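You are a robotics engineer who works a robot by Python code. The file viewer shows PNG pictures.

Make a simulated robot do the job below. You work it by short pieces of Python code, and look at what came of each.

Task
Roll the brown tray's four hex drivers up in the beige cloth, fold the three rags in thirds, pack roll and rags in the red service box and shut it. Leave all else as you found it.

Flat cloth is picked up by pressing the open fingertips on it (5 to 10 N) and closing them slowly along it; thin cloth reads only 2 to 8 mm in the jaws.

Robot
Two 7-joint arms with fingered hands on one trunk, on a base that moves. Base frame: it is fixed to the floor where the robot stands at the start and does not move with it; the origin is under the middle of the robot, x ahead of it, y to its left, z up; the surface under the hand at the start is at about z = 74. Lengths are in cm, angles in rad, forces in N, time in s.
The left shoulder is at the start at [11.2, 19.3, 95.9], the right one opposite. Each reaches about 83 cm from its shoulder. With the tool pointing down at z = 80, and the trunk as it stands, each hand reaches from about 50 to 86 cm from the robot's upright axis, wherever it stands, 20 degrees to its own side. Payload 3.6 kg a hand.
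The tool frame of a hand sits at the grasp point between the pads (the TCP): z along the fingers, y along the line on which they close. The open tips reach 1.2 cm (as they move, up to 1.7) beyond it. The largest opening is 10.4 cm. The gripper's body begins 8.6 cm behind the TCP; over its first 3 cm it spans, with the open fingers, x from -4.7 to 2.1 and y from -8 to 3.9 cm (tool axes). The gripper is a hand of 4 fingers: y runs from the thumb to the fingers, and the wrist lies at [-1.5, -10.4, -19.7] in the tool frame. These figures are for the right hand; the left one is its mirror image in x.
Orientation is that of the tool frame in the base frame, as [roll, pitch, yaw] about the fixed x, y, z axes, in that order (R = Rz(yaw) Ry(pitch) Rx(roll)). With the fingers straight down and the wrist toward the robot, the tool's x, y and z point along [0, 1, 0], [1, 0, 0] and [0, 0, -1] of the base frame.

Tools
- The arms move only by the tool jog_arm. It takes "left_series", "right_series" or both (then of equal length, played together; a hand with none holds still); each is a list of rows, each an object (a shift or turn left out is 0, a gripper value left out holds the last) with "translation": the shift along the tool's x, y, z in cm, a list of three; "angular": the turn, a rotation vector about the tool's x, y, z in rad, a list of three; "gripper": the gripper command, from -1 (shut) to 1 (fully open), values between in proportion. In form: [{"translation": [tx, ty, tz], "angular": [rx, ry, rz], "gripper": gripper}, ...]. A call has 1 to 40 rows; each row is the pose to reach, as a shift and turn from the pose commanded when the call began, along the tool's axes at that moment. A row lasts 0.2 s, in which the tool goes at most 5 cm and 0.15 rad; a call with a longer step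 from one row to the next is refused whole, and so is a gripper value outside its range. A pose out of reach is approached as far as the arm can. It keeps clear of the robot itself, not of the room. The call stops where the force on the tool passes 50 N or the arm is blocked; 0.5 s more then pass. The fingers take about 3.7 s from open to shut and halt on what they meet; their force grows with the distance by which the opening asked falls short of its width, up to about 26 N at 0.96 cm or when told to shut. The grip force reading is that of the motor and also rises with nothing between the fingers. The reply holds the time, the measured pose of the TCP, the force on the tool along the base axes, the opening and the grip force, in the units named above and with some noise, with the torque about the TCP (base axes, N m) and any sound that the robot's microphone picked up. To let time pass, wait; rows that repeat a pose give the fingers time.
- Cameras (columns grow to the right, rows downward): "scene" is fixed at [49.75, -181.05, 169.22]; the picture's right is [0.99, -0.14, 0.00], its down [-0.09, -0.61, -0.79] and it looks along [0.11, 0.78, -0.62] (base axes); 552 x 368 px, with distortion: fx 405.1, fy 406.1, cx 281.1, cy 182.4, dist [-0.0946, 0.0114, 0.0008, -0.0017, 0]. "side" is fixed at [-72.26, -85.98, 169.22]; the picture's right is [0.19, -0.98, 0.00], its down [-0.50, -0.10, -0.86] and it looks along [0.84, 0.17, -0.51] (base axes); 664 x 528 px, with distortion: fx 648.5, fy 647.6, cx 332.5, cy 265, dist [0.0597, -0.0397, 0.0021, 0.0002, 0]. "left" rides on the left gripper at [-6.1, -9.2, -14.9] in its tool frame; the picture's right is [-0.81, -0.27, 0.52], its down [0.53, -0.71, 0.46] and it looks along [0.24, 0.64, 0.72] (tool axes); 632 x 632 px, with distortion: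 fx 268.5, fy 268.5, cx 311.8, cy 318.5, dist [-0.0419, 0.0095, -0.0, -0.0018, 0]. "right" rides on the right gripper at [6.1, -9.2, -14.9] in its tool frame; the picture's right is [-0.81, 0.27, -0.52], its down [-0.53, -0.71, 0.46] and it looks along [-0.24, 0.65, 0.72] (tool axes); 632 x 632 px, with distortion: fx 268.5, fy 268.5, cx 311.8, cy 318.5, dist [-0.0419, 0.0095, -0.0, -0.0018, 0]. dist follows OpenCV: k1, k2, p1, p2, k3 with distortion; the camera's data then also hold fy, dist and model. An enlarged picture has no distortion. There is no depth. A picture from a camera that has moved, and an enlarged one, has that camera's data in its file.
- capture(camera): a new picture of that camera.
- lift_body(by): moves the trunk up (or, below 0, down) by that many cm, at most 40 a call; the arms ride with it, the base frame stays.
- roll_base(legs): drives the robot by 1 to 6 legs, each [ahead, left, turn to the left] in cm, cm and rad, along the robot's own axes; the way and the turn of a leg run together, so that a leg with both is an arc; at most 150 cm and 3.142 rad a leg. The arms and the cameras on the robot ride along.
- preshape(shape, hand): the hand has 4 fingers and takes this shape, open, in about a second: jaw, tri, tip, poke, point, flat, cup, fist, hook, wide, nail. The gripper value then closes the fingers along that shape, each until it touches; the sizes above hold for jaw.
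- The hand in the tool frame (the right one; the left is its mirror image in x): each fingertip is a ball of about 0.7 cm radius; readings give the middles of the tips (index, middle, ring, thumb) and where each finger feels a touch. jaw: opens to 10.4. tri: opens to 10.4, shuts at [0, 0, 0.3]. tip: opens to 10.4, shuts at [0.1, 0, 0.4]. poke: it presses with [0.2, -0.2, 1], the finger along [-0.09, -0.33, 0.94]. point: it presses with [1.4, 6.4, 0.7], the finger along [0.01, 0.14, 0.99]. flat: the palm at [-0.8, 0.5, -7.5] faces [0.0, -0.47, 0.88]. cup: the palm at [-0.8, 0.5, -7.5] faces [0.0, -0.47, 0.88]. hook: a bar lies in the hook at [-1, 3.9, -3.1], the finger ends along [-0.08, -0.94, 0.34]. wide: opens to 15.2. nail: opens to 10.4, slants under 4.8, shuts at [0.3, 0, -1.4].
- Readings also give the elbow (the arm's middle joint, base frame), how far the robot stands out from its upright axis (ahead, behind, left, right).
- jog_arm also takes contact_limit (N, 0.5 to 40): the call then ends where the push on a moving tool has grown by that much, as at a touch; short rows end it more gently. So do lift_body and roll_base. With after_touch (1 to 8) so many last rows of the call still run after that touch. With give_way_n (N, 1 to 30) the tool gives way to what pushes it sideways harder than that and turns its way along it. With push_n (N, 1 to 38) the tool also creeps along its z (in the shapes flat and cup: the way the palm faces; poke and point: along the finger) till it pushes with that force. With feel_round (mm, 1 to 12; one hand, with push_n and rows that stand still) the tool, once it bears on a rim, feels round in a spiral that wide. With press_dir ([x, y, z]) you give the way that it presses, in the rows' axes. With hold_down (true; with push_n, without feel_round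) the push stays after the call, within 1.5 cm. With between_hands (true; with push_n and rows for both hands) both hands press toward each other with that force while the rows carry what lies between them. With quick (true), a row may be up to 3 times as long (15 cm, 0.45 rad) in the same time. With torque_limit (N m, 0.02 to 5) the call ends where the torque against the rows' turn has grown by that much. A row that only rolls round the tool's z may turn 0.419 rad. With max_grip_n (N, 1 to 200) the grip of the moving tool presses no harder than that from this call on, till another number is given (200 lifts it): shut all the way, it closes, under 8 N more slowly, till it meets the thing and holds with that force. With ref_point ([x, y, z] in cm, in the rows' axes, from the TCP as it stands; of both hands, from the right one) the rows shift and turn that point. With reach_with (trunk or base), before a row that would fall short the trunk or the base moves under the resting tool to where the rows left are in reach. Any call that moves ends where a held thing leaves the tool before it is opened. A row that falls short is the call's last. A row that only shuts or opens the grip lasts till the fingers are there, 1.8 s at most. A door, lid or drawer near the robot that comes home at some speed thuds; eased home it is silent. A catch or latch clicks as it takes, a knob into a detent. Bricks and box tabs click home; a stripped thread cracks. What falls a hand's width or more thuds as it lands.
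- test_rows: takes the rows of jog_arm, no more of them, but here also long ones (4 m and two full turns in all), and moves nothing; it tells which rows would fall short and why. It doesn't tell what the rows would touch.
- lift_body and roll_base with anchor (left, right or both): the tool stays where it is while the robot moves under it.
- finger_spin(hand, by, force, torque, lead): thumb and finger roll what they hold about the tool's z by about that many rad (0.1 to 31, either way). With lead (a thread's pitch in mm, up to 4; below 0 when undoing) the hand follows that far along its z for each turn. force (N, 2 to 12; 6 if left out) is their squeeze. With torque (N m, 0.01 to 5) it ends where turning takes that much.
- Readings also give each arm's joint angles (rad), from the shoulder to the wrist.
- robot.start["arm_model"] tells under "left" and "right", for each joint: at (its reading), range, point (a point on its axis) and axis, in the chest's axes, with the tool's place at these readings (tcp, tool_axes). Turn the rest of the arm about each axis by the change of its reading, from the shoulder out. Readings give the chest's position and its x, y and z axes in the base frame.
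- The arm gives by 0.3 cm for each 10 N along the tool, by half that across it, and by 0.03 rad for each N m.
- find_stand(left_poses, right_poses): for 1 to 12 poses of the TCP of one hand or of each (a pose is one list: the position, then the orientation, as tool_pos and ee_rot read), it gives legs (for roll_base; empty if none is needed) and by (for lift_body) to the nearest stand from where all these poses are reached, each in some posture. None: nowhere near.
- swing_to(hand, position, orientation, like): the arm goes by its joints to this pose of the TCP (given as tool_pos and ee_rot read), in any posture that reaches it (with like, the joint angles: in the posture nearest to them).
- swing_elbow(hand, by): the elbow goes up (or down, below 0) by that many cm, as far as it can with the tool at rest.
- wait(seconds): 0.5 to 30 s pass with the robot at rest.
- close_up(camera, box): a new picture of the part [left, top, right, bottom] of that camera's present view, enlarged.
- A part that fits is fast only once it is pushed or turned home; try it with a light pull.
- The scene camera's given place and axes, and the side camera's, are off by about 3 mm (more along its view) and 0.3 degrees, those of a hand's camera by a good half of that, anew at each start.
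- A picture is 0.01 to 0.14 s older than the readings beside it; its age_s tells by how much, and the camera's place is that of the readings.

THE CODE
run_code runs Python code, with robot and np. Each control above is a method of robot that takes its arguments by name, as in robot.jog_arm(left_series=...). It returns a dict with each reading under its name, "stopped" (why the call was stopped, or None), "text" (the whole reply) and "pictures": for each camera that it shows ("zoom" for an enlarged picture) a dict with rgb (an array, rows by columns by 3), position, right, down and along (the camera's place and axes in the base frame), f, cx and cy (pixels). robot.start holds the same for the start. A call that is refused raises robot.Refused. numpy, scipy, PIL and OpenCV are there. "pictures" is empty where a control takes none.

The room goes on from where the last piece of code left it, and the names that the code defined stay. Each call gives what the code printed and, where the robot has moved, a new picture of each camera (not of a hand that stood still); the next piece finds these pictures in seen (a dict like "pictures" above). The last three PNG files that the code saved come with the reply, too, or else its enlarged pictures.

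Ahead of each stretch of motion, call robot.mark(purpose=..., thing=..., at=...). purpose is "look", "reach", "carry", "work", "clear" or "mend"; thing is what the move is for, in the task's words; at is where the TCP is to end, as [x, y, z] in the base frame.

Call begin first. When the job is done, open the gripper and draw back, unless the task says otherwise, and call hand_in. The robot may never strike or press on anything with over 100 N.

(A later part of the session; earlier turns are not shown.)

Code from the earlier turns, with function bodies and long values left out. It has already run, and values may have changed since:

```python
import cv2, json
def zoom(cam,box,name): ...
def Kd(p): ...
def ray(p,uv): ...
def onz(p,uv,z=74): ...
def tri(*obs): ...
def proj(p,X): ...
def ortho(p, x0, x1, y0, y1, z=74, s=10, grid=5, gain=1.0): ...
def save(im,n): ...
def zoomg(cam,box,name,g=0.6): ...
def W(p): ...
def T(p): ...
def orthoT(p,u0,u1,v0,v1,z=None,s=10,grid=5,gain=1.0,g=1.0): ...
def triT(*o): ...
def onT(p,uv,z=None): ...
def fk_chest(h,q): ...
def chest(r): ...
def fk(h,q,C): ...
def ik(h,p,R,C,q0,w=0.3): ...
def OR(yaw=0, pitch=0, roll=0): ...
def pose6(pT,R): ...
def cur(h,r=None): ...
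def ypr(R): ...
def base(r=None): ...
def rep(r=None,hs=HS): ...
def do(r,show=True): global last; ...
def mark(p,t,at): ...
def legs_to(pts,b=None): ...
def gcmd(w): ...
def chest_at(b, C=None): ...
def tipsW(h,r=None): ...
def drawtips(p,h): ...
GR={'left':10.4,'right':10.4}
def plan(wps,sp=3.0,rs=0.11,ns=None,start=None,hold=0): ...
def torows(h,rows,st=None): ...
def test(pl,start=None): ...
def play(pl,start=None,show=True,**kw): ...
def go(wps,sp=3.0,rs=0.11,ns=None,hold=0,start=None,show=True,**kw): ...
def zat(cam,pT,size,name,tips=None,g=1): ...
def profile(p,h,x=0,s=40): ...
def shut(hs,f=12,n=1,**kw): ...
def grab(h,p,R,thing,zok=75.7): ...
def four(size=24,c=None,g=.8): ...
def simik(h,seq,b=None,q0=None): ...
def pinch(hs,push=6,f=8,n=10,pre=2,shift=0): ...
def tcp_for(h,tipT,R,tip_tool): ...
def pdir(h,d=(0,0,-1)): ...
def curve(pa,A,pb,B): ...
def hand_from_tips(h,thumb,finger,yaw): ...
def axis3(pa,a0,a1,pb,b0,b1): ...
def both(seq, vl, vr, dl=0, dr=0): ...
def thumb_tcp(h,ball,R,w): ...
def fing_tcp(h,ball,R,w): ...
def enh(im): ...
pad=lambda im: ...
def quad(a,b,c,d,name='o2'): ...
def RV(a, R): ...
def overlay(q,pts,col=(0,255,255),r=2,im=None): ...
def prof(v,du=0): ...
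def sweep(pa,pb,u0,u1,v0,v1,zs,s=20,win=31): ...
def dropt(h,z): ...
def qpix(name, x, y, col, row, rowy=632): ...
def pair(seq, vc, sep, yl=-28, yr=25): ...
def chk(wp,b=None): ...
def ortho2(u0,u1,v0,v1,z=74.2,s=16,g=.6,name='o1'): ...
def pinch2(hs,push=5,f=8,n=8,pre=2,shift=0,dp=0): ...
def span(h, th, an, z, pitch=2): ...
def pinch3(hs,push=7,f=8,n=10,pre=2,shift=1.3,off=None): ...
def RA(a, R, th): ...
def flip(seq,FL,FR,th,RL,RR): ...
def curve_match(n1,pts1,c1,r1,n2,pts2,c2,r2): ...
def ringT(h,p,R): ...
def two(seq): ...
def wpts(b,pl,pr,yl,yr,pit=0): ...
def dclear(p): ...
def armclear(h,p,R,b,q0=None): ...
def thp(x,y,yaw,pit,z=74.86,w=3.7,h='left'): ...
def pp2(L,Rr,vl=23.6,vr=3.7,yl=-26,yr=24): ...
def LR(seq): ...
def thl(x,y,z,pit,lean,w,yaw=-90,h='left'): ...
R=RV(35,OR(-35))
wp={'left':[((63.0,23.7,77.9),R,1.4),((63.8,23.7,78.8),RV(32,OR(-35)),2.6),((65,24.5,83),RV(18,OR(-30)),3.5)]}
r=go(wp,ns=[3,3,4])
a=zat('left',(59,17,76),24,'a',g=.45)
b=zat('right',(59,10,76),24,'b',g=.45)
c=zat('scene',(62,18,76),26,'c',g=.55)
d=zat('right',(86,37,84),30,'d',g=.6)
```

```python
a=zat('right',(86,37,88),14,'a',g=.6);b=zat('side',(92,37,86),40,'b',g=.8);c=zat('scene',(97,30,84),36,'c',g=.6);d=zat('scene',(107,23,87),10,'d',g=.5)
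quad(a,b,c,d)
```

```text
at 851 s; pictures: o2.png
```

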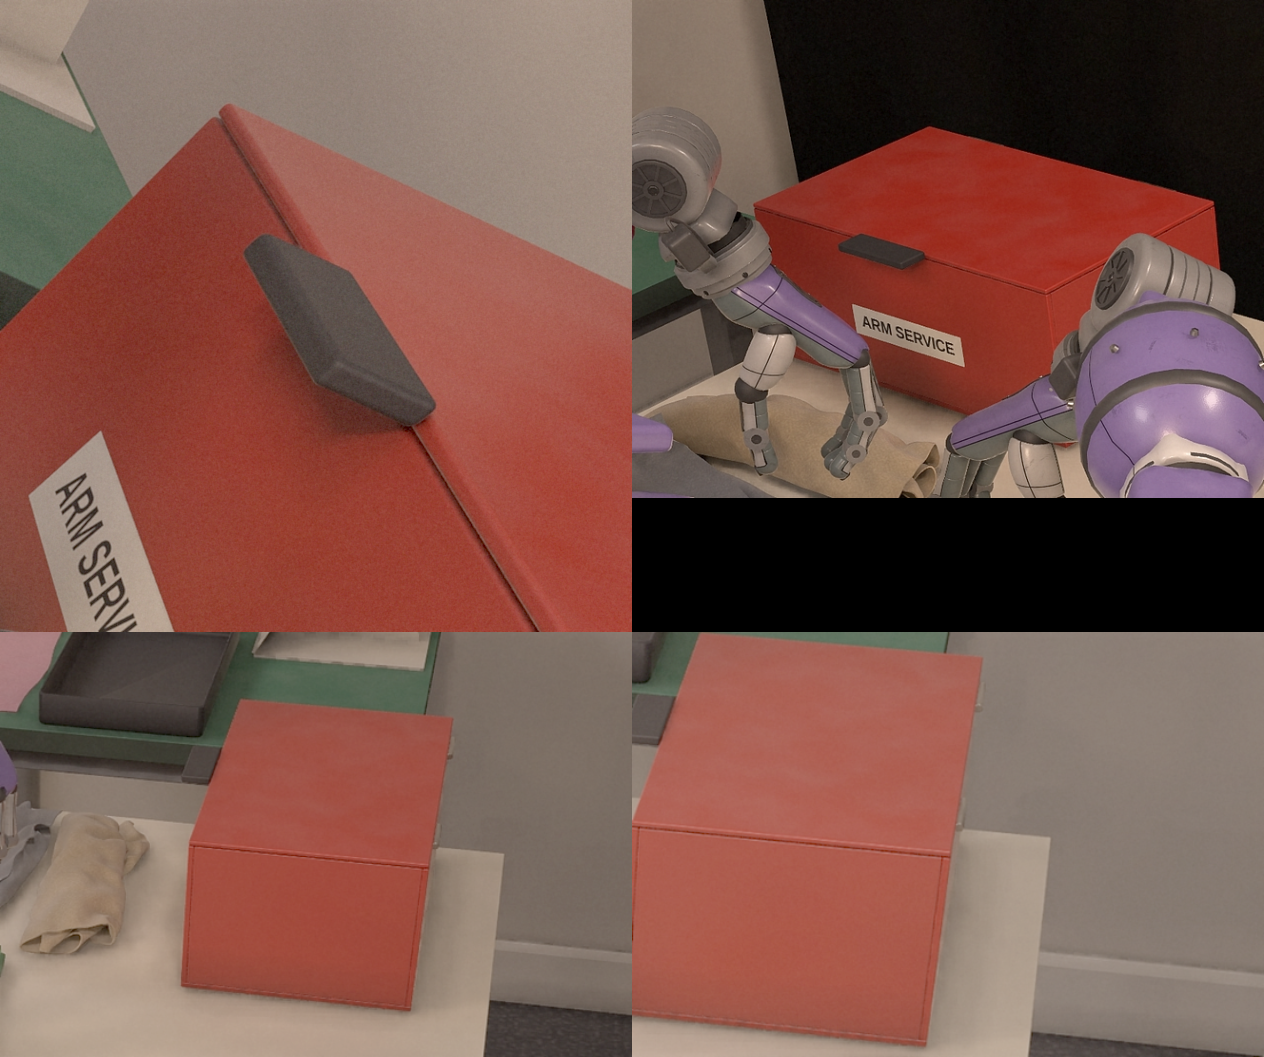

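```python
def Q(n,x,y):
    c=0 if x<632 else 1;r_=0 if y<632 else 1
    return qpix(n,x,y,c,r_)
print('tab front right top',triT(Q('a',330,367),Q('b',900,262),Q('c',183,776)))
print('tab front left top',triT(Q('a',258,236),Q('b',839,245),Q('c',197,746)))
print('tab back right',triT(Q('a',434,403),Q('b',923,252),Q('c',209,778)))
print('lid front left',triT(Q('a',228,104),Q('b',755,204),Q('c',240,700)))
print('lid front right',triT(Q('b',1049,289),Q('c',191,843)))
print('lid back right',triT(Q('b',1213,202),Q('c',430,865)))
print('lid back left',triT(Q('b',931,127),Q('c',453,717)))
for xy in [(961,815),(982,697)]:
    p,uv=Q('d',*xy);print('hinge',onT(p,uv,87.6),onT(p,uv,87.9))
p,uv=Q('d',951,852);print('lid br in scene at 88',onT(p,uv,88.0))
H=np.array([107.7,87.8])
def lidpose(th,p,rr=22.2,v=37.3,yaw=0,off=0):
    t=np.radians(th);d=np.array([-np.cos(t),np.sin(t)]);n=np.array([np.sin(t),np.cos(t)])
    x=H+rr*d+off*n
    return np.array([x[0],v,x[1]]),OR(yaw,p)
for b in [(28,15,0),(28,22,0)]:
    print(b)
    simik('left',[(np.array([79,37.3,89.5]),OR(0,55))]+[lidpose(t,p) for t,p in [(0,55),(30,50),(60,42),(90,32),(105,28),(115,28)]],b=b)
```

```text
tab front right top (array([84.79, 33.96, 88.26]), array([0.44, 0.57, 0.36]))
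tab front left top (array([84.98, 40.92, 88.16]), array([0.38, 0.42, 0.32]))
tab back right (array([87.07, 33.77, 88.4 ]), array([0.42, 0.51, 0.37]))
lid front left (array([87.34, 52.92, 88.06]), array([0.47, 0.49, 0.39]))
lid front right (array([87.33, 21.48, 87.93]), array([0.39, 0.39]))
lid back right (array([107.2 ,  21.87,  87.75]), array([0.38, 0.38]))
lid back left (array([107.16,  53.45,  87.87]), array([0.33, 0.33]))
hinge [107.34  26.87  87.6 ] [107.34  26.21  87.9 ]
hinge [107.51  45.98  87.6 ] [107.52  45.25  87.9 ]
lid br in scene at 88 [107.09  20.53  88.  ]
(28, 15, 0)
  l [79.  37.3 89.5] [ 0. 55. -0.] q [ 0.4   0.18  0.12  2.49  0.12 -0.68  0.11] err 0.0 0.00 elb [33. 40. 76.] wr [57. 39. 92.]
  l [85.5 37.3 87.8] [ 0. 55. -0.] q [ 0.57  0.17  0.07  2.25  0.1  -0.62  0.09] err 0.0 0.00 elb [39. 40. 75.] wr [63. 39. 91.]
  l [88.47 37.3  98.9 ] [ 0. 50.  0.] q [ 1.    0.23  0.05  2.29  0.15 -1.16  0.12] err 0.0 0.00 elb [51. 41. 79.] wr [ 67.  39. 104.]
  l [ 96.6   37.3  107.03] [-0. 42. -0.] q [ 1.49  0.22 -0.03  1.89  0.18 -1.38  0.09] err 0.0 0.00 elb [62. 41. 89.] wr [ 76.  39. 115.]
  l [107.7  37.3 110. ] [-0. 32.  0.] q [ 1.92  0.15 -0.09  1.12  0.17 -1.23  0.01] err 0.0 0.00 elb [ 67.  39. 101.] wr [ 88.  39. 121.]
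  l [113.45  37.3  109.24] [-0. 28.  0.] q [ 2.31  0.09 -0.1   0.28  0.17 -0.84 -0.08] err 0.1 0.00 elb [ 67.  37. 113.] wr [ 95.  39. 122.]
  l [117.08  37.3  107.92] [-0. 28.  0.] q [ 2.3   0.08 -0.09  0.19  0.16 -0.71 -0.08] err 2.6 0.04 elb [ 67.  36. 113.] wr [ 96.  38. 119.]
(28, 22, 0)
  l [79.  37.3 89.5] [ 0. 55. -0.] q [ 0.89  0.9  -0.82  2.5  -0.66 -1.21  1.29] err 0.0 0.00 elb [45. 64. 86.] wr [57. 39. 92.]
  l [85.5 37.3 87.8] [ 0. 55. -0.] q [ 1.    0.82 -0.81  2.26 -0.61 -1.07  1.32] err 0.0 0.00 elb [48. 63. 86.] wr [63. 39. 91.]
  l [88.47 37.3  98.9 ] [ 0. 50.  0.] q [ 1.38  0.79 -0.74  2.3  -0.08 -1.28  1.04] err 0.0 0.00 elb [55. 62. 91.] wr [ 67.  39. 104.]
  l [ 96.6   37.3  107.03] [-0. 42. -0.] q [ 1.76  0.61 -0.71  1.89  0.29 -1.32  0.79] err 0.0 0.00 elb [62. 58. 97.] wr [ 76.  39. 115.]
  l [107.7  37.3 110. ] [-0. 32.  0.] q [ 2.06  0.33 -0.73  1.13  0.46 -1.15  0.49] err 0.0 0.00 elb [ 67.  50. 105.] wr [ 88.  39. 121.]
  l [113.45  37.3  109.24] [-0. 28.  0.] q [ 2.32  0.06 -0.69  0.32  0.54 -0.84  0.2 ] err 0.1 0.00 elb [ 67.  41. 113.] wr [ 95.  39. 122.]
  l [117.08  37.3  107.92] [-0. 28.  0.] q [ 2.32  0.02 -0.68  0.19  0.55 -0.7   0.17] err 2.5 0.04 elb [ 67.  40. 113.] wr [ 96.  39. 119.]
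at 851 s; pictures: none, as the robot has not moved
```

```python
mark('reach','red service box',[80,37.3,89.5])
r=robot.roll_base(legs=legs_to([(28.5,17,0)]),anchor='right');do(r)
def thl2(th,rt,n,p,w=3.0,v=37.0,yaw=0):
    t=np.radians(th);x=H+rt*np.array([-np.cos(t),np.sin(t)])+n*np.array([np.sin(t),np.cos(t)])
    R=OR(yaw,p);return (thumb_tcp('left',[x[0],v,x[1]],R,w),R,w)
pre=thl2(0,25.3,-1.5,50,3.5)
wp={'left':[((80.5,33,87),OR(-15,15),3.5),pre]}
print(pre[0]);chk(wp)
```

```text
t 854.8 stopped: None | base [28.4  17.11 -0.06] chest z 107.24
  l [80.44 29.52 82.92] ypr [-31.5 -16.1  -9.3] w 3.5 gf 0.0 F [-0.02 -0.22  0.4 ] elb [59. 55. 94.] q [ 1.59  0.7  -0.82  1.81  1.2  -1.59  0.39]
  r [61.06  1.99 83.45] ypr [93.3 -0.1 15.9] w 3.89 gf 0.1 F [-0.48 -0.71  0.6 ] elb [ 50. -30.  99.] q [ 1.54  1.17 -0.99  2.22  1.97 -1.33 -0.6 ]
[83.74 37.   88.41]
  l [80.5 33.  87. ] [-15.  15.  -0.] q [ 1.27  0.94 -0.62  2.33  0.67 -1.34  0.75] err 0.0 0.00 elb [51. 60. 92.] wr [ 66.  38. 103.]
  l [83.74 37.   88.41] [ 0. 50.  0.] q [ 0.73  0.82 -0.41  2.37 -0.35 -0.96  1.07] err 0.0 0.00 elb [43. 58. 84.] wr [62. 39. 93.]
at 855 s; pictures: scene, left, side
```

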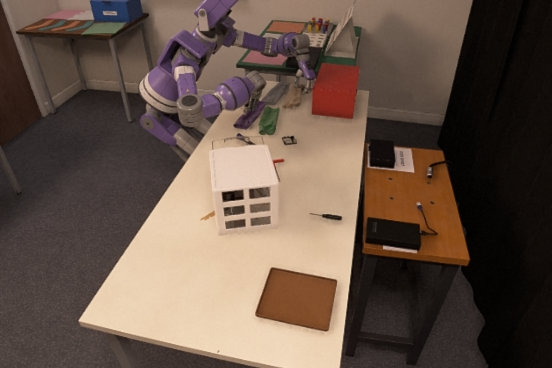

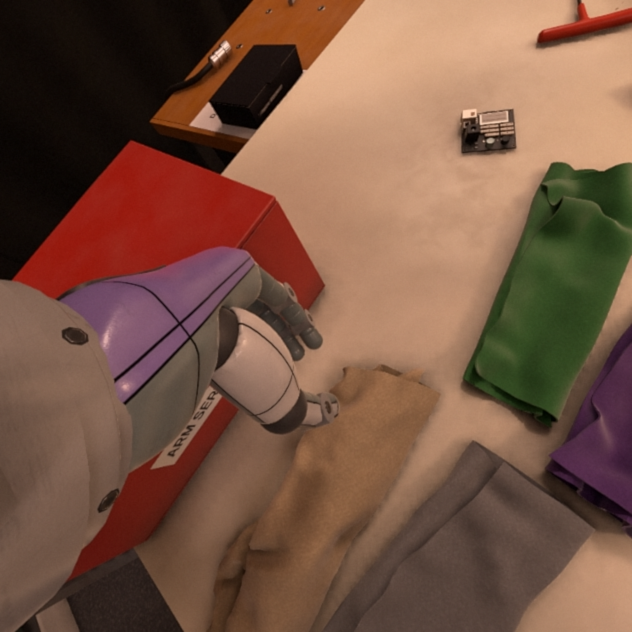

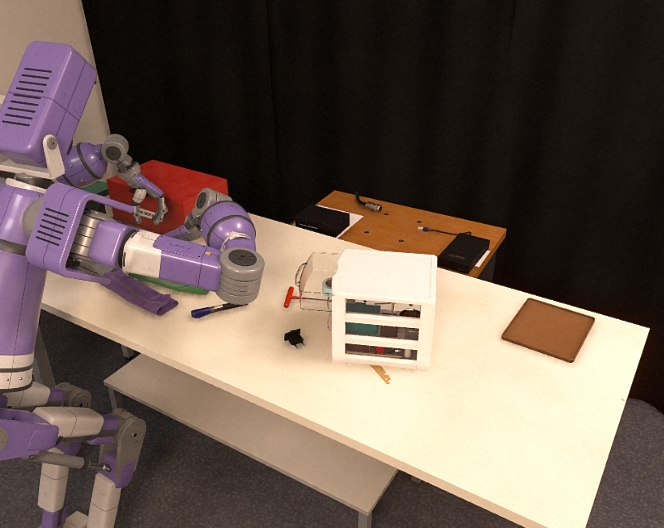

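```python
wp={'left':[((78.8,32.5,86.5),OR(-18,15),3.5),((80.8,36,88.8),OR(-5,40),3.5),pre]}
chk(wp)
r=go(wp,sp=2.0,rs=.12)
a=zat('left',(85,37,88),14,'a',g=.6);b=zat('right',(85,37,88),16,'b',g=.6);c=zat('scene',(85,37,88),14,'c',g=.6);d=zat('side',(85,37,88),16,'d',g=.8)
quad(a,b,c,d);print(T(tipsW('left')))
```

```text
l [78.8 32.5 86.5] [-18.  15.   0.] q [ 1.23  0.97 -0.6   2.38  0.68 -1.3   0.74] err 0.0 0.00 elb [50. 61. 92.] wr [ 65.  39. 103.]
  l [80.8 36.  88.8] [-5. 40. -0.] q [ 0.8   0.95 -0.4   2.49 -0.01 -1.09  0.98] err 0.0 0.00 elb [44. 61. 88.] wr [60. 39. 97.]
  l [83.74 37.   88.41] [ 0. 50.  0.] q [ 0.72  0.81 -0.41  2.37 -0.35 -0.95  1.06] err 0.0 0.00 elb [43. 58. 84.] wr [62. 39. 93.]
t 857.8 stopped: None | base [28.39 17.11 -0.17] chest z 107.32
  l [83.68 36.96 88.43] ypr [-0.2 50.   0.1] w 3.52 gf 0.0 F [-0.48 -0.71  1.  ] elb [44. 61. 88.] q [ 0.83  0.94 -0.56  2.37 -0.4  -1.01  1.24]
  > ["left joints allow a turn about the tool's z of: [1.047, -2.269]"]
[[85.54 36.39 90.01]
 [85.59 38.   89.93]
 [85.24 39.73 90.41]
 [82.33 37.14 86.4 ]]
at 858 s; pictures: scene, left, side, o2.png
```

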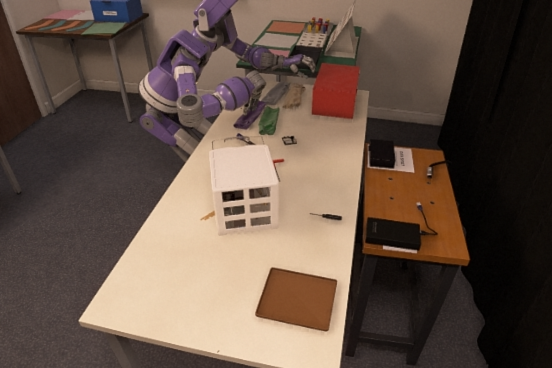

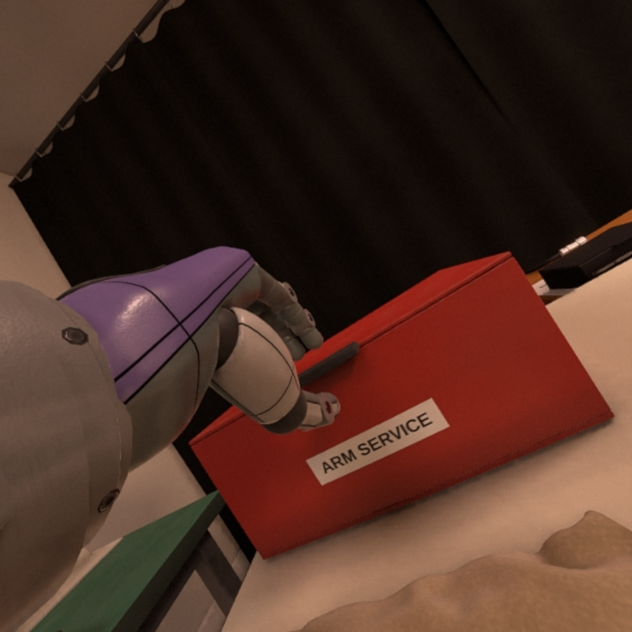

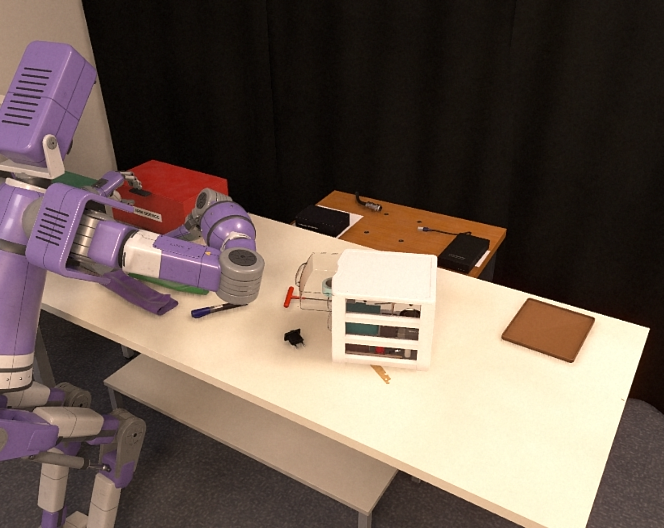

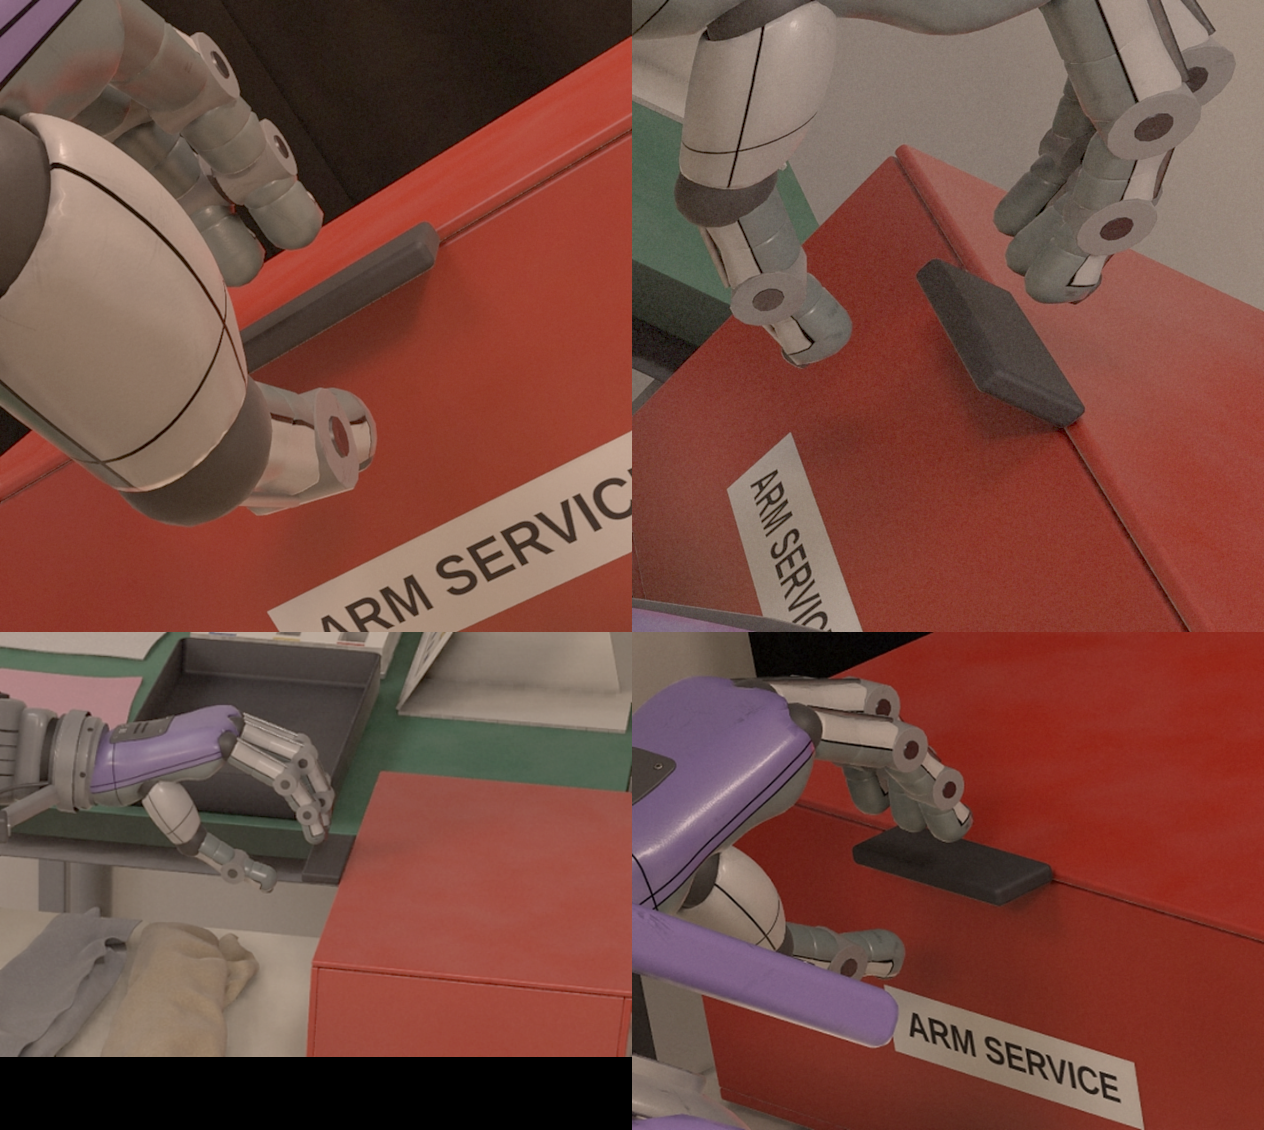

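```python
print('tab FR top',triT(Q('a',425,225),Q('b',996,366)))
print('tab FR bot',triT(Q('a',434,262),Q('b',982,390)))
print('label top right',triT(Q('a',270,611),Q('b',792,433)))
print('thumb ball in a/b',triT(Q('a',345,428),Q('b',820,332)))
seq=[thl2(0,22.0,-1.2,52,3.2),thl2(3,21.8,-.9,52,3.0),thl2(15,21.7,-.9,52),thl2(30,21.5,-.9,50),thl2(45,21.2,-.9,46),thl2(60,20.8,-.9,42),thl2(75,20.3,-.9,38),thl2(88,19.8,-.9,34)]
chk({'left':seq+[thl2(100,19.3,-.9,32),thl2(108,19.2,-.9,32)]})
```

```text
tab FR top (array([85.05, 33.8 , 88.44]), array([0.01, 0.01]))
tab FR bot (array([85.56, 34.18, 87.64]), array([0.08, 0.08]))
label top right (array([88.19, 43.87, 81.21]), array([0.14, 0.14]))
thumb ball in a/b (array([82.61, 36.99, 86.33]), array([0.18, 0.18]))
  l [86.87 37.   88.64] [-0. 52.  0.] q [ 0.9   0.88 -0.58  2.26 -0.41 -0.94  1.23] err 0.0 0.00 elb [46. 59. 87.] wr [65. 39. 93.]
  l [87. 37. 90.] [-0. 52.  0.] q [ 0.94  0.89 -0.58  2.28 -0.36 -0.96  1.2 ] err 0.0 0.00 elb [46. 59. 87.] wr [65. 39. 94.]
  l [87.62 37.   94.51] [-0. 52.  0.] q [ 1.07  0.91 -0.57  2.31 -0.2  -1.04  1.12] err 0.0 0.00 elb [49. 60. 89.] wr [66. 39. 98.]
  l [89.81 37.   99.69] [ 0. 50.  0.] q [ 1.29  0.88 -0.58  2.26  0.04 -1.14  0.99] err 0.0 0.00 elb [52. 59. 91.] wr [ 68.  39. 104.]
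  l [ 93.38  37.   103.99] [-0. 46.  0.] q [ 1.53  0.8  -0.6   2.1   0.25 -1.2   0.85] err 0.0 0.00 elb [57. 57. 94.] wr [ 72.  39. 110.]
  l [ 97.96  37.   107.1 ] [-0. 42. -0.] q [ 1.72  0.69 -0.63  1.85  0.37 -1.22  0.71] err 0.0 0.00 elb [61. 55. 97.] wr [ 77.  39. 115.]
  l [103.13  37.   108.81] [ 0. 38. -0.] q [ 1.87  0.57 -0.67  1.54  0.44 -1.17  0.58] err 0.0 0.00 elb [ 64.  52. 100.] wr [ 83.  39. 118.]
  l [107.77  37.   109.08] [ 0. 34. -0.] q [ 2.    0.44 -0.7   1.21  0.5  -1.1   0.45] err 0.0 0.00 elb [ 66.  48. 103.] wr [ 88.  39. 120.]
  l [111.88  37.   108.42] [-0. 32.  0.] q [ 2.11  0.32 -0.71  0.86  0.53 -0.96  0.33] err 0.0 0.00 elb [ 68.  44. 106.] wr [ 93.  39. 120.]
  l [114.49  37.   107.8 ] [-0. 32.  0.] q [ 2.2   0.21 -0.7   0.54  0.57 -0.81  0.21] err 0.0 0.00 elb [ 68.  41. 109.] wr [ 95.  39. 119.]
at 858 s; pictures: none, as the robot has not moved
```

```python
mark('work','red service box',seq[2][0])
r=go({'left':[thl2(0,23,-1.4,51,3.3),thl2(0,21.7,-1.2,52,3.2),thl2(3,21.6,-.9,52,3.0),thl2(15,21.6,-.9,52)]},sp=1.2,contact_limit=15)
a=zat('left',(88,37,92),22,'a',g=.6);b=zat('right',(88,37,92),22,'b',g=.6);c=zat('scene',(97,30,88),30,'c',g=.6);d=zat('side',(88,37,90),24,'d',g=.8)
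quad(a,b,c,d);print(T(tipsW('left')))
```

```text
t 862.1 stopped: None | base [28.39 17.11 -0.17] chest z 107.22
  l [87.72 37.06 94.49] ypr [-0.1 52.   0.1] w 3.2 gf 0.0 F [-0.25 -1.05 -0.9 ] elb [49. 60. 89.] q [ 1.07  0.9  -0.56  2.31 -0.2  -1.04  1.11]
  > ['left_touch: [-, -, -, [-0.04, -1.9, -0.37]]', "left joints allow a turn about the tool's z of: [1.047, -2.269]"]
[[89.4  36.44 96.02]
 [89.41 38.18 96.12]
 [89.09 39.87 96.31]
 [86.51 37.09 92.46]]
at 862 s; pictures: scene, left, side, o2.png
```

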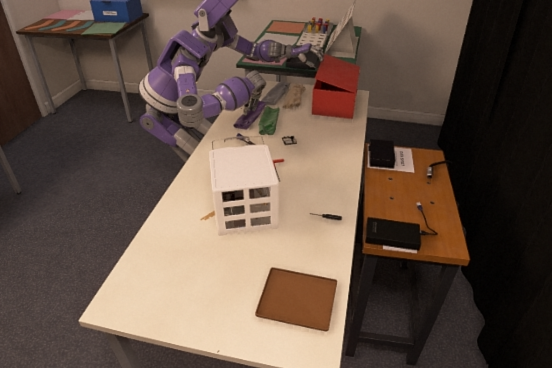

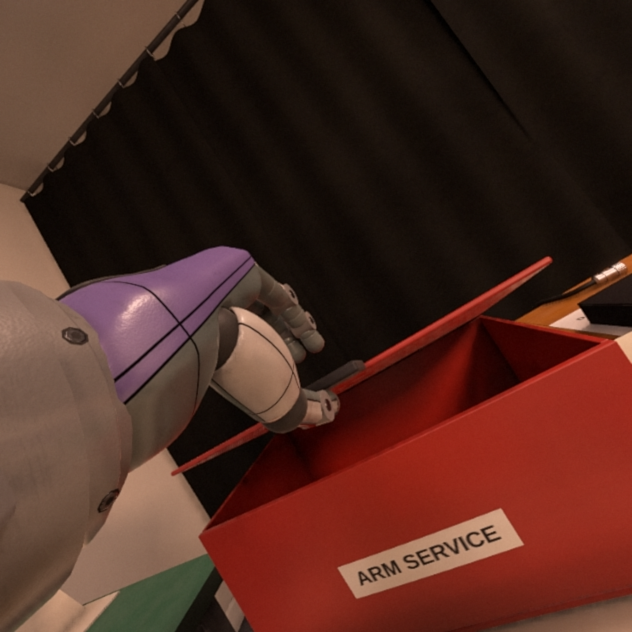

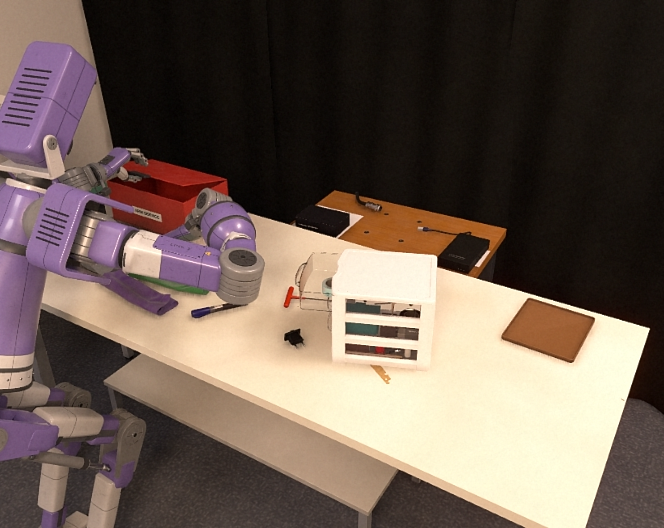

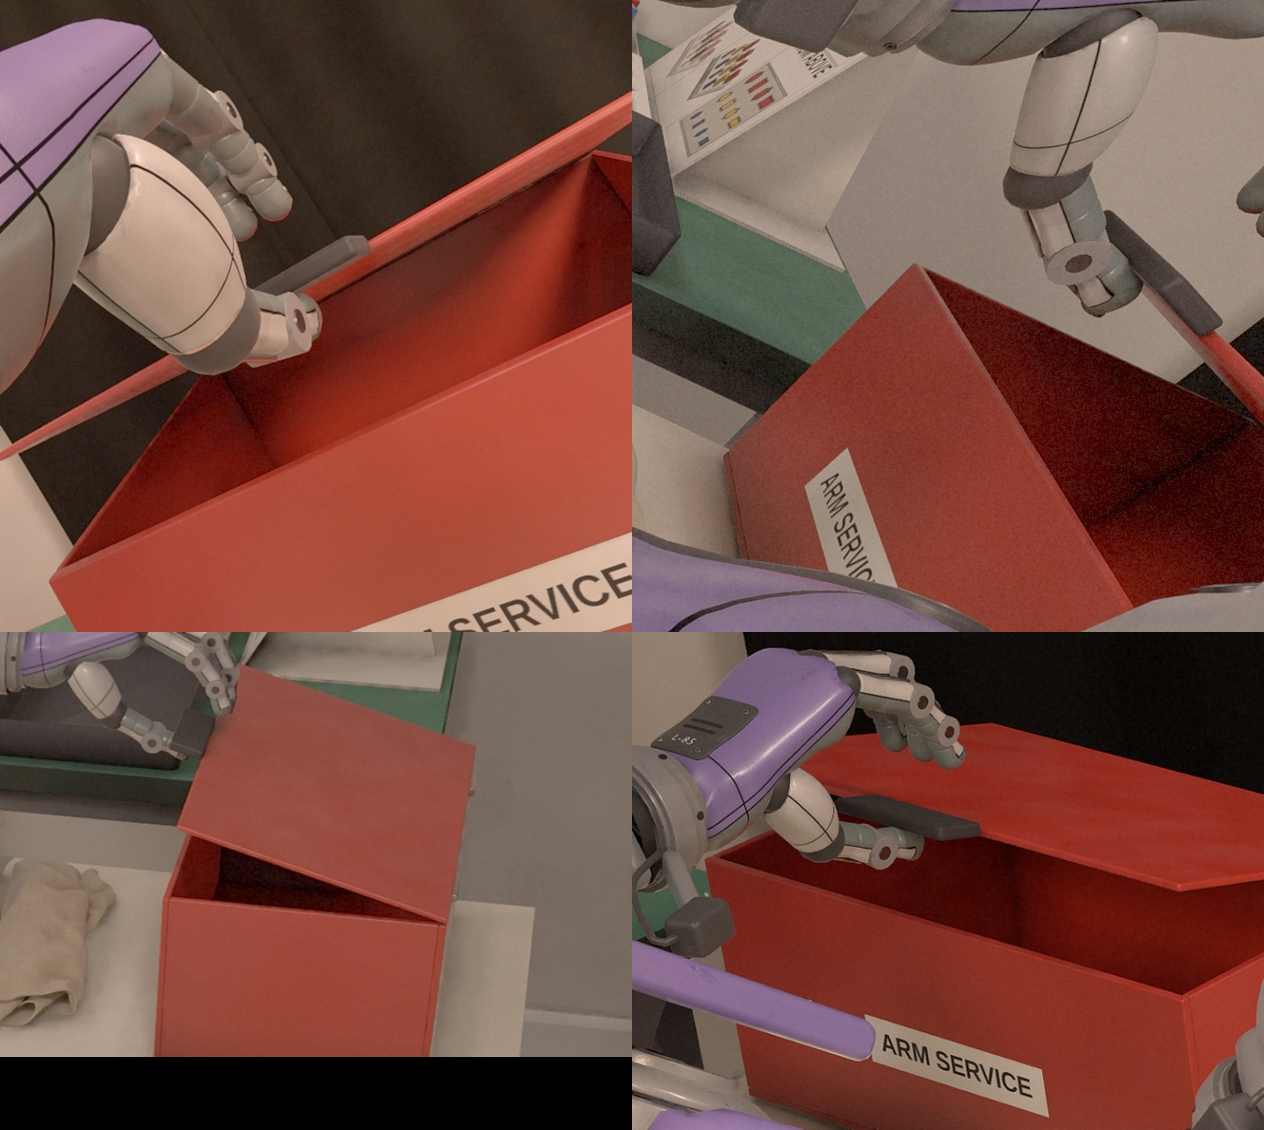

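```python
seq=[thl2(30,21.4,-.9,50,2.8),thl2(45,21.1,-.9,46,2.6),thl2(60,20.7,-.9,42,2.4),thl2(75,20.3,-.9,38,2.4),thl2(88,19.9,-.9,34,2.4),thl2(99,19.6,-.9,32,2.4)]
mark('work','red service box',seq[-1][0])
r=go({'left':seq},sp=1.5)
a=zat('left',(110,37,106),22,'a',g=.6);b=zat('side',(108,37,100),40,'b',g=.8);c=zat('scene',(104,30,95),45,'c',g=.6);d=zat('left',(98,37,84),40,'d',g=.5)
quad(a,b,c,d);print(T(tipsW('left')))
```

```text
t 867.2 stopped: None | base [28.39 17.11 -0.17] chest z 107.25
  l [111.31  36.95 108.65] ypr [ 0.2 32.2 -0.3] w 2.24 gf 0.0 F [ 0.19 -1.1   0.6 ] elb [ 67.  45. 106.] q [ 2.09  0.34 -0.7   0.91  0.53 -0.98  0.35]
  > ["left joints allow a turn about the tool's z of: [0.524, -0.873]"]
[[113.17  36.32 109.3 ]
 [113.12  38.08 109.36]
 [113.03  39.84 109.65]
 [109.74  36.98 107.29]]
at 867 s; pictures: scene, left, side, o2.png
```

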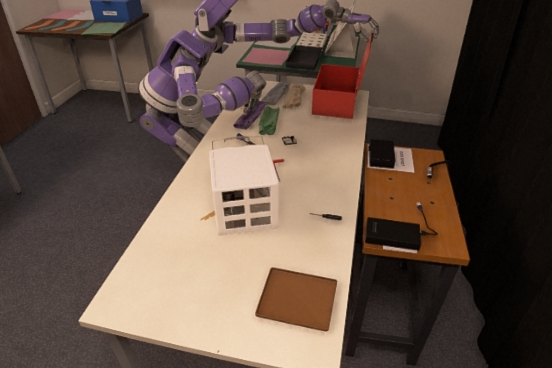

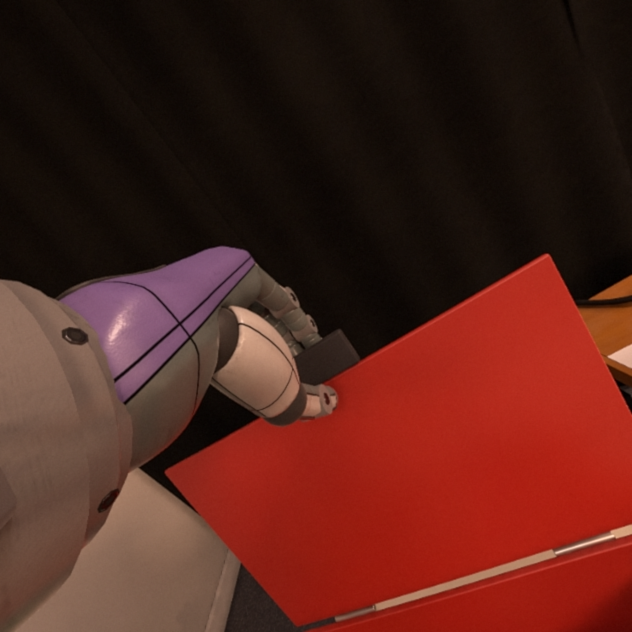

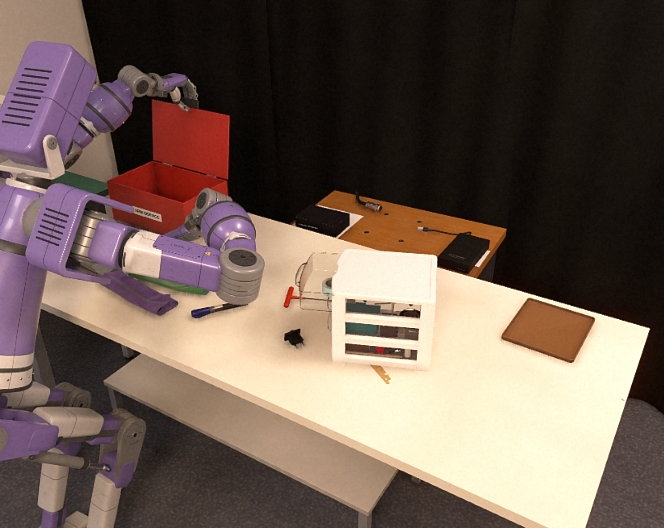

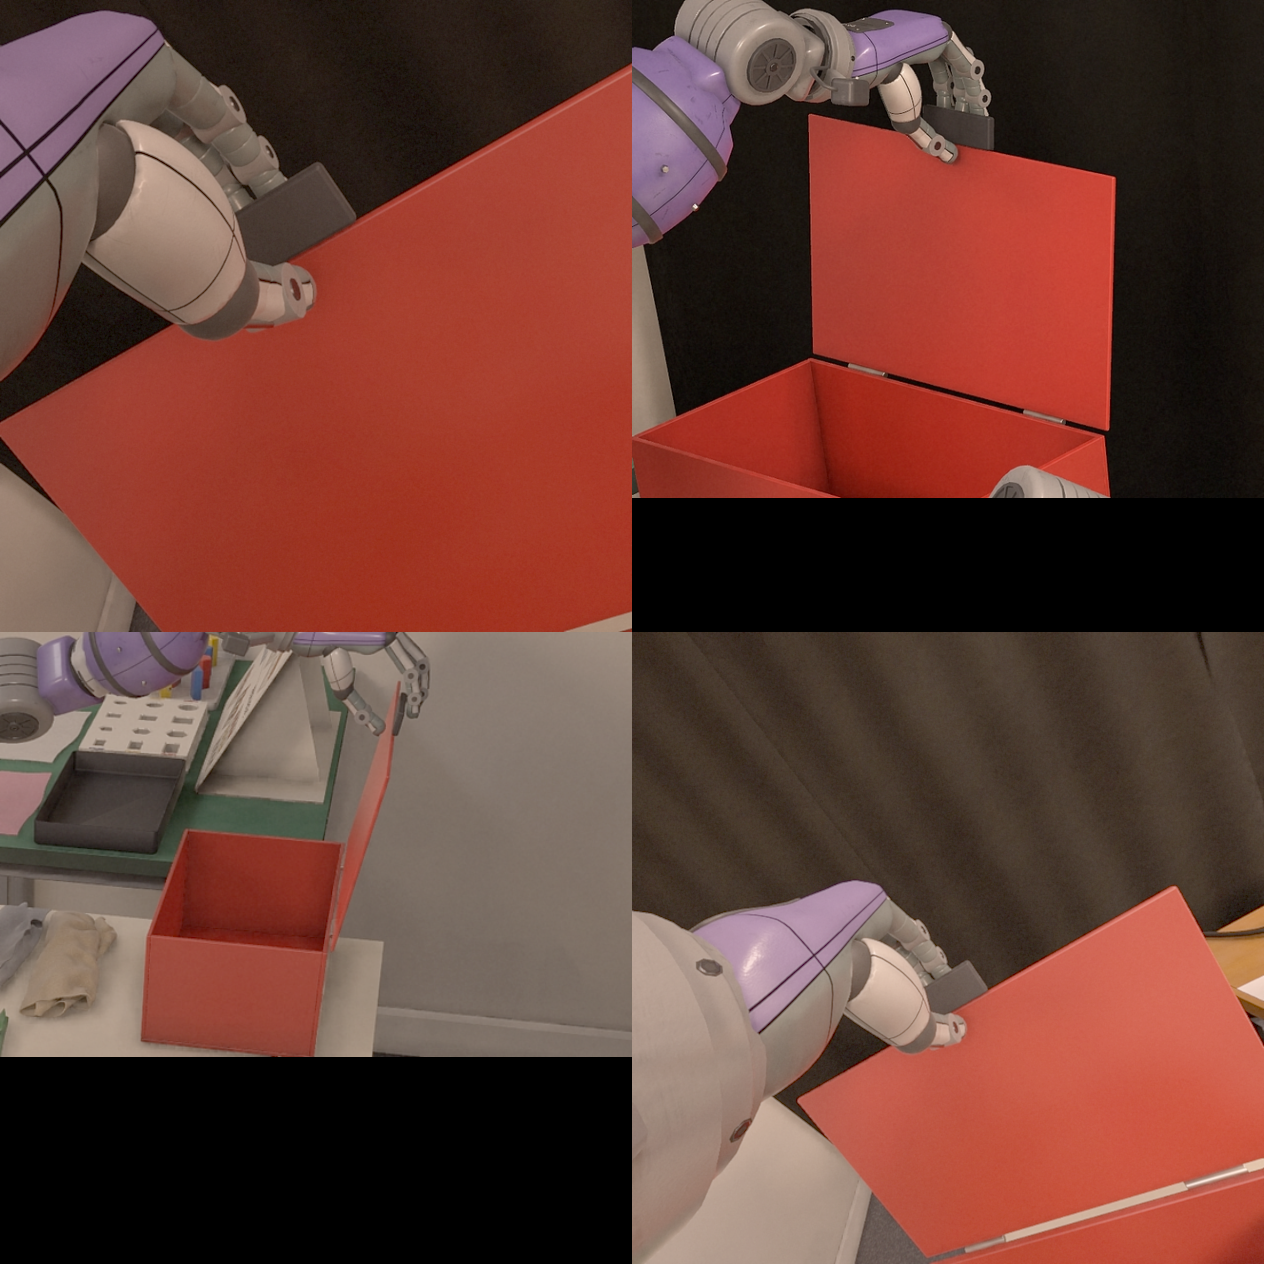

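```python
print('rim back left',triT(Q('b',811,359),Q('c',343,843)))
print('rim front left',triT(Q('b',634,437),Q('c',184,830)))
print('rim back right',triT(Q('b',1104,436),Q('c',329,949)))
print('lid top left',triT(Q('b',809,115),Q('c',397,682),Q('d',799,1101)))
print('lid top right',triT(Q('b',1115,177),Q('c',388,776),Q('d',1176,886)))
e=zat('scene',(102,37,114),26,'e',g=.6)
p,R=cur('left')
pts=[p+T(R@np.array([0,y,z])) for y in range(-16,9,2) for z in range(-24,3,2)]
im=cv2.resize(e['im'],None,fx=2,fy=2)
for y in range(-16,9,4):
    for z in range(-24,3,4):
        uv=proj(e,W(p+T(R@np.array([0,y,z]))))[0]*2
        cv2.circle(im,(int(uv[0]),int(uv[1])),2,(0,255,255),-1);cv2.putText(im,f'{y},{z}',(int(uv[0])+2,int(uv[1])-2),0,.35,(255,255,0),1)
save(im,'s1')
```

```text
rim back left (array([106.94,  53.39,  87.44]), array([0.37, 0.37]))
rim front left (array([87.12, 52.8 , 87.69]), array([0.39, 0.39]))
rim back right (array([107.25,  21.95,  87.6 ]), array([0.1, 0.1]))
lid top left (array([110.87,  53.36, 107.36]), array([0.45, 0.44, 0.3 ]))
lid top right (array([110.96,  21.67, 107.47]), array([0.29, 0.32, 0.06]))
at 867 s; pictures: s1.png
```

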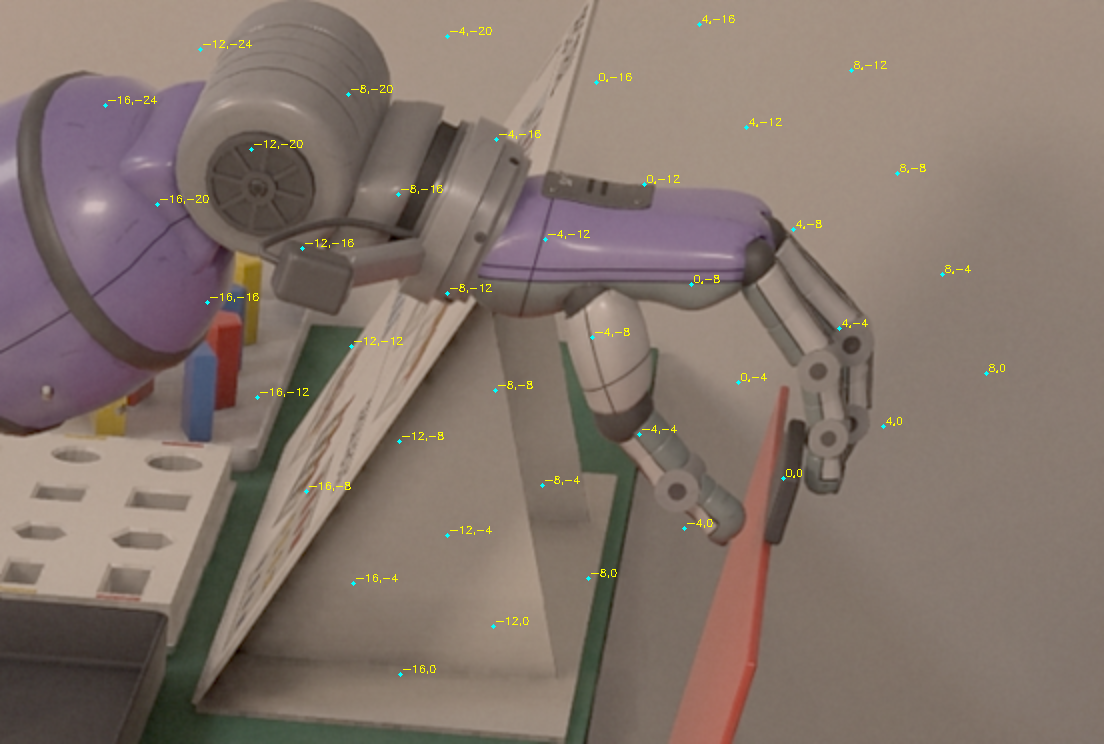

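```python
p,R=cur('left')
wp={'left':[(p+[-.15,0,1.5],R,3.0),(p+[-.2,0,3.2],R,3.4),((104,37.3,111.5),OR(0,28),5),((88,38.2,101),OR(-2,12),8),((76.8,38.7,86),OR(-3,0),10)]}
chk(wp)
mark('reach','roll',wp['left'][-1][0])
r=go(wp,sp=2.8)
a=zat('left',(76,38,77),34,'a',g=.55);b=zat('right',(76,38,77),34,'b',g=.55);c=zat('scene',(76,38,77),20,'c',g=.6);d=zat('side',(76,38,77),30,'d',g=.8)
quad(a,b,c,d)
ortho2(58,90,20,58,z=76,s=14,g=.5)
```

```text
l [111.16  36.95 110.15] [ 0. 32. -0.] q [ 2.13  0.33 -0.7   0.89  0.54 -1.    0.33] err 0.0 0.00 elb [ 67.  44. 107.] wr [ 92.  38. 121.]
  l [111.11  36.95 111.85] [ 0. 32. -0.] q [ 2.17  0.31 -0.7   0.85  0.55 -1.01  0.31] err 0.0 0.00 elb [ 68.  44. 108.] wr [ 92.  38. 123.]
  l [104.   37.3 111.5] [-0. 28.  0.] q [ 2.07  0.47 -0.68  1.28  0.59 -1.31  0.43] err 0.0 0.00 elb [ 66.  49. 105.] wr [ 86.  39. 124.]
  l [ 88.   38.2 101. ] [-2. 12. -0.] q [ 1.78  0.78 -0.61  1.95  0.85 -1.68  0.68] err 0.0 0.00 elb [60. 57. 99.] wr [ 74.  40. 118.]
  l [76.8 38.7 86. ] [-3. -0.  0.] q [ 1.36  1.06 -0.63  2.31  0.89 -1.56  0.89] err 0.0 0.00 elb [50. 63. 95.] wr [ 66.  41. 106.]
t 871.6 stopped: None | base [28.39 17.11 -0.17] chest z 107.23
  l [76.74 38.75 86.05] ypr [-2.7  0.2  0.1] w 9.72 gf 0.1 F [-0.24 -0.51  0.2 ] elb [50. 62. 94.] q [ 1.32  1.03 -0.57  2.32  0.87 -1.6   0.87]
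  > ["left joints allow a turn about the tool's z of: [3.84, -1.92]"]
at 872 s; pictures: scene, left, side, o2.png, o1.png
```

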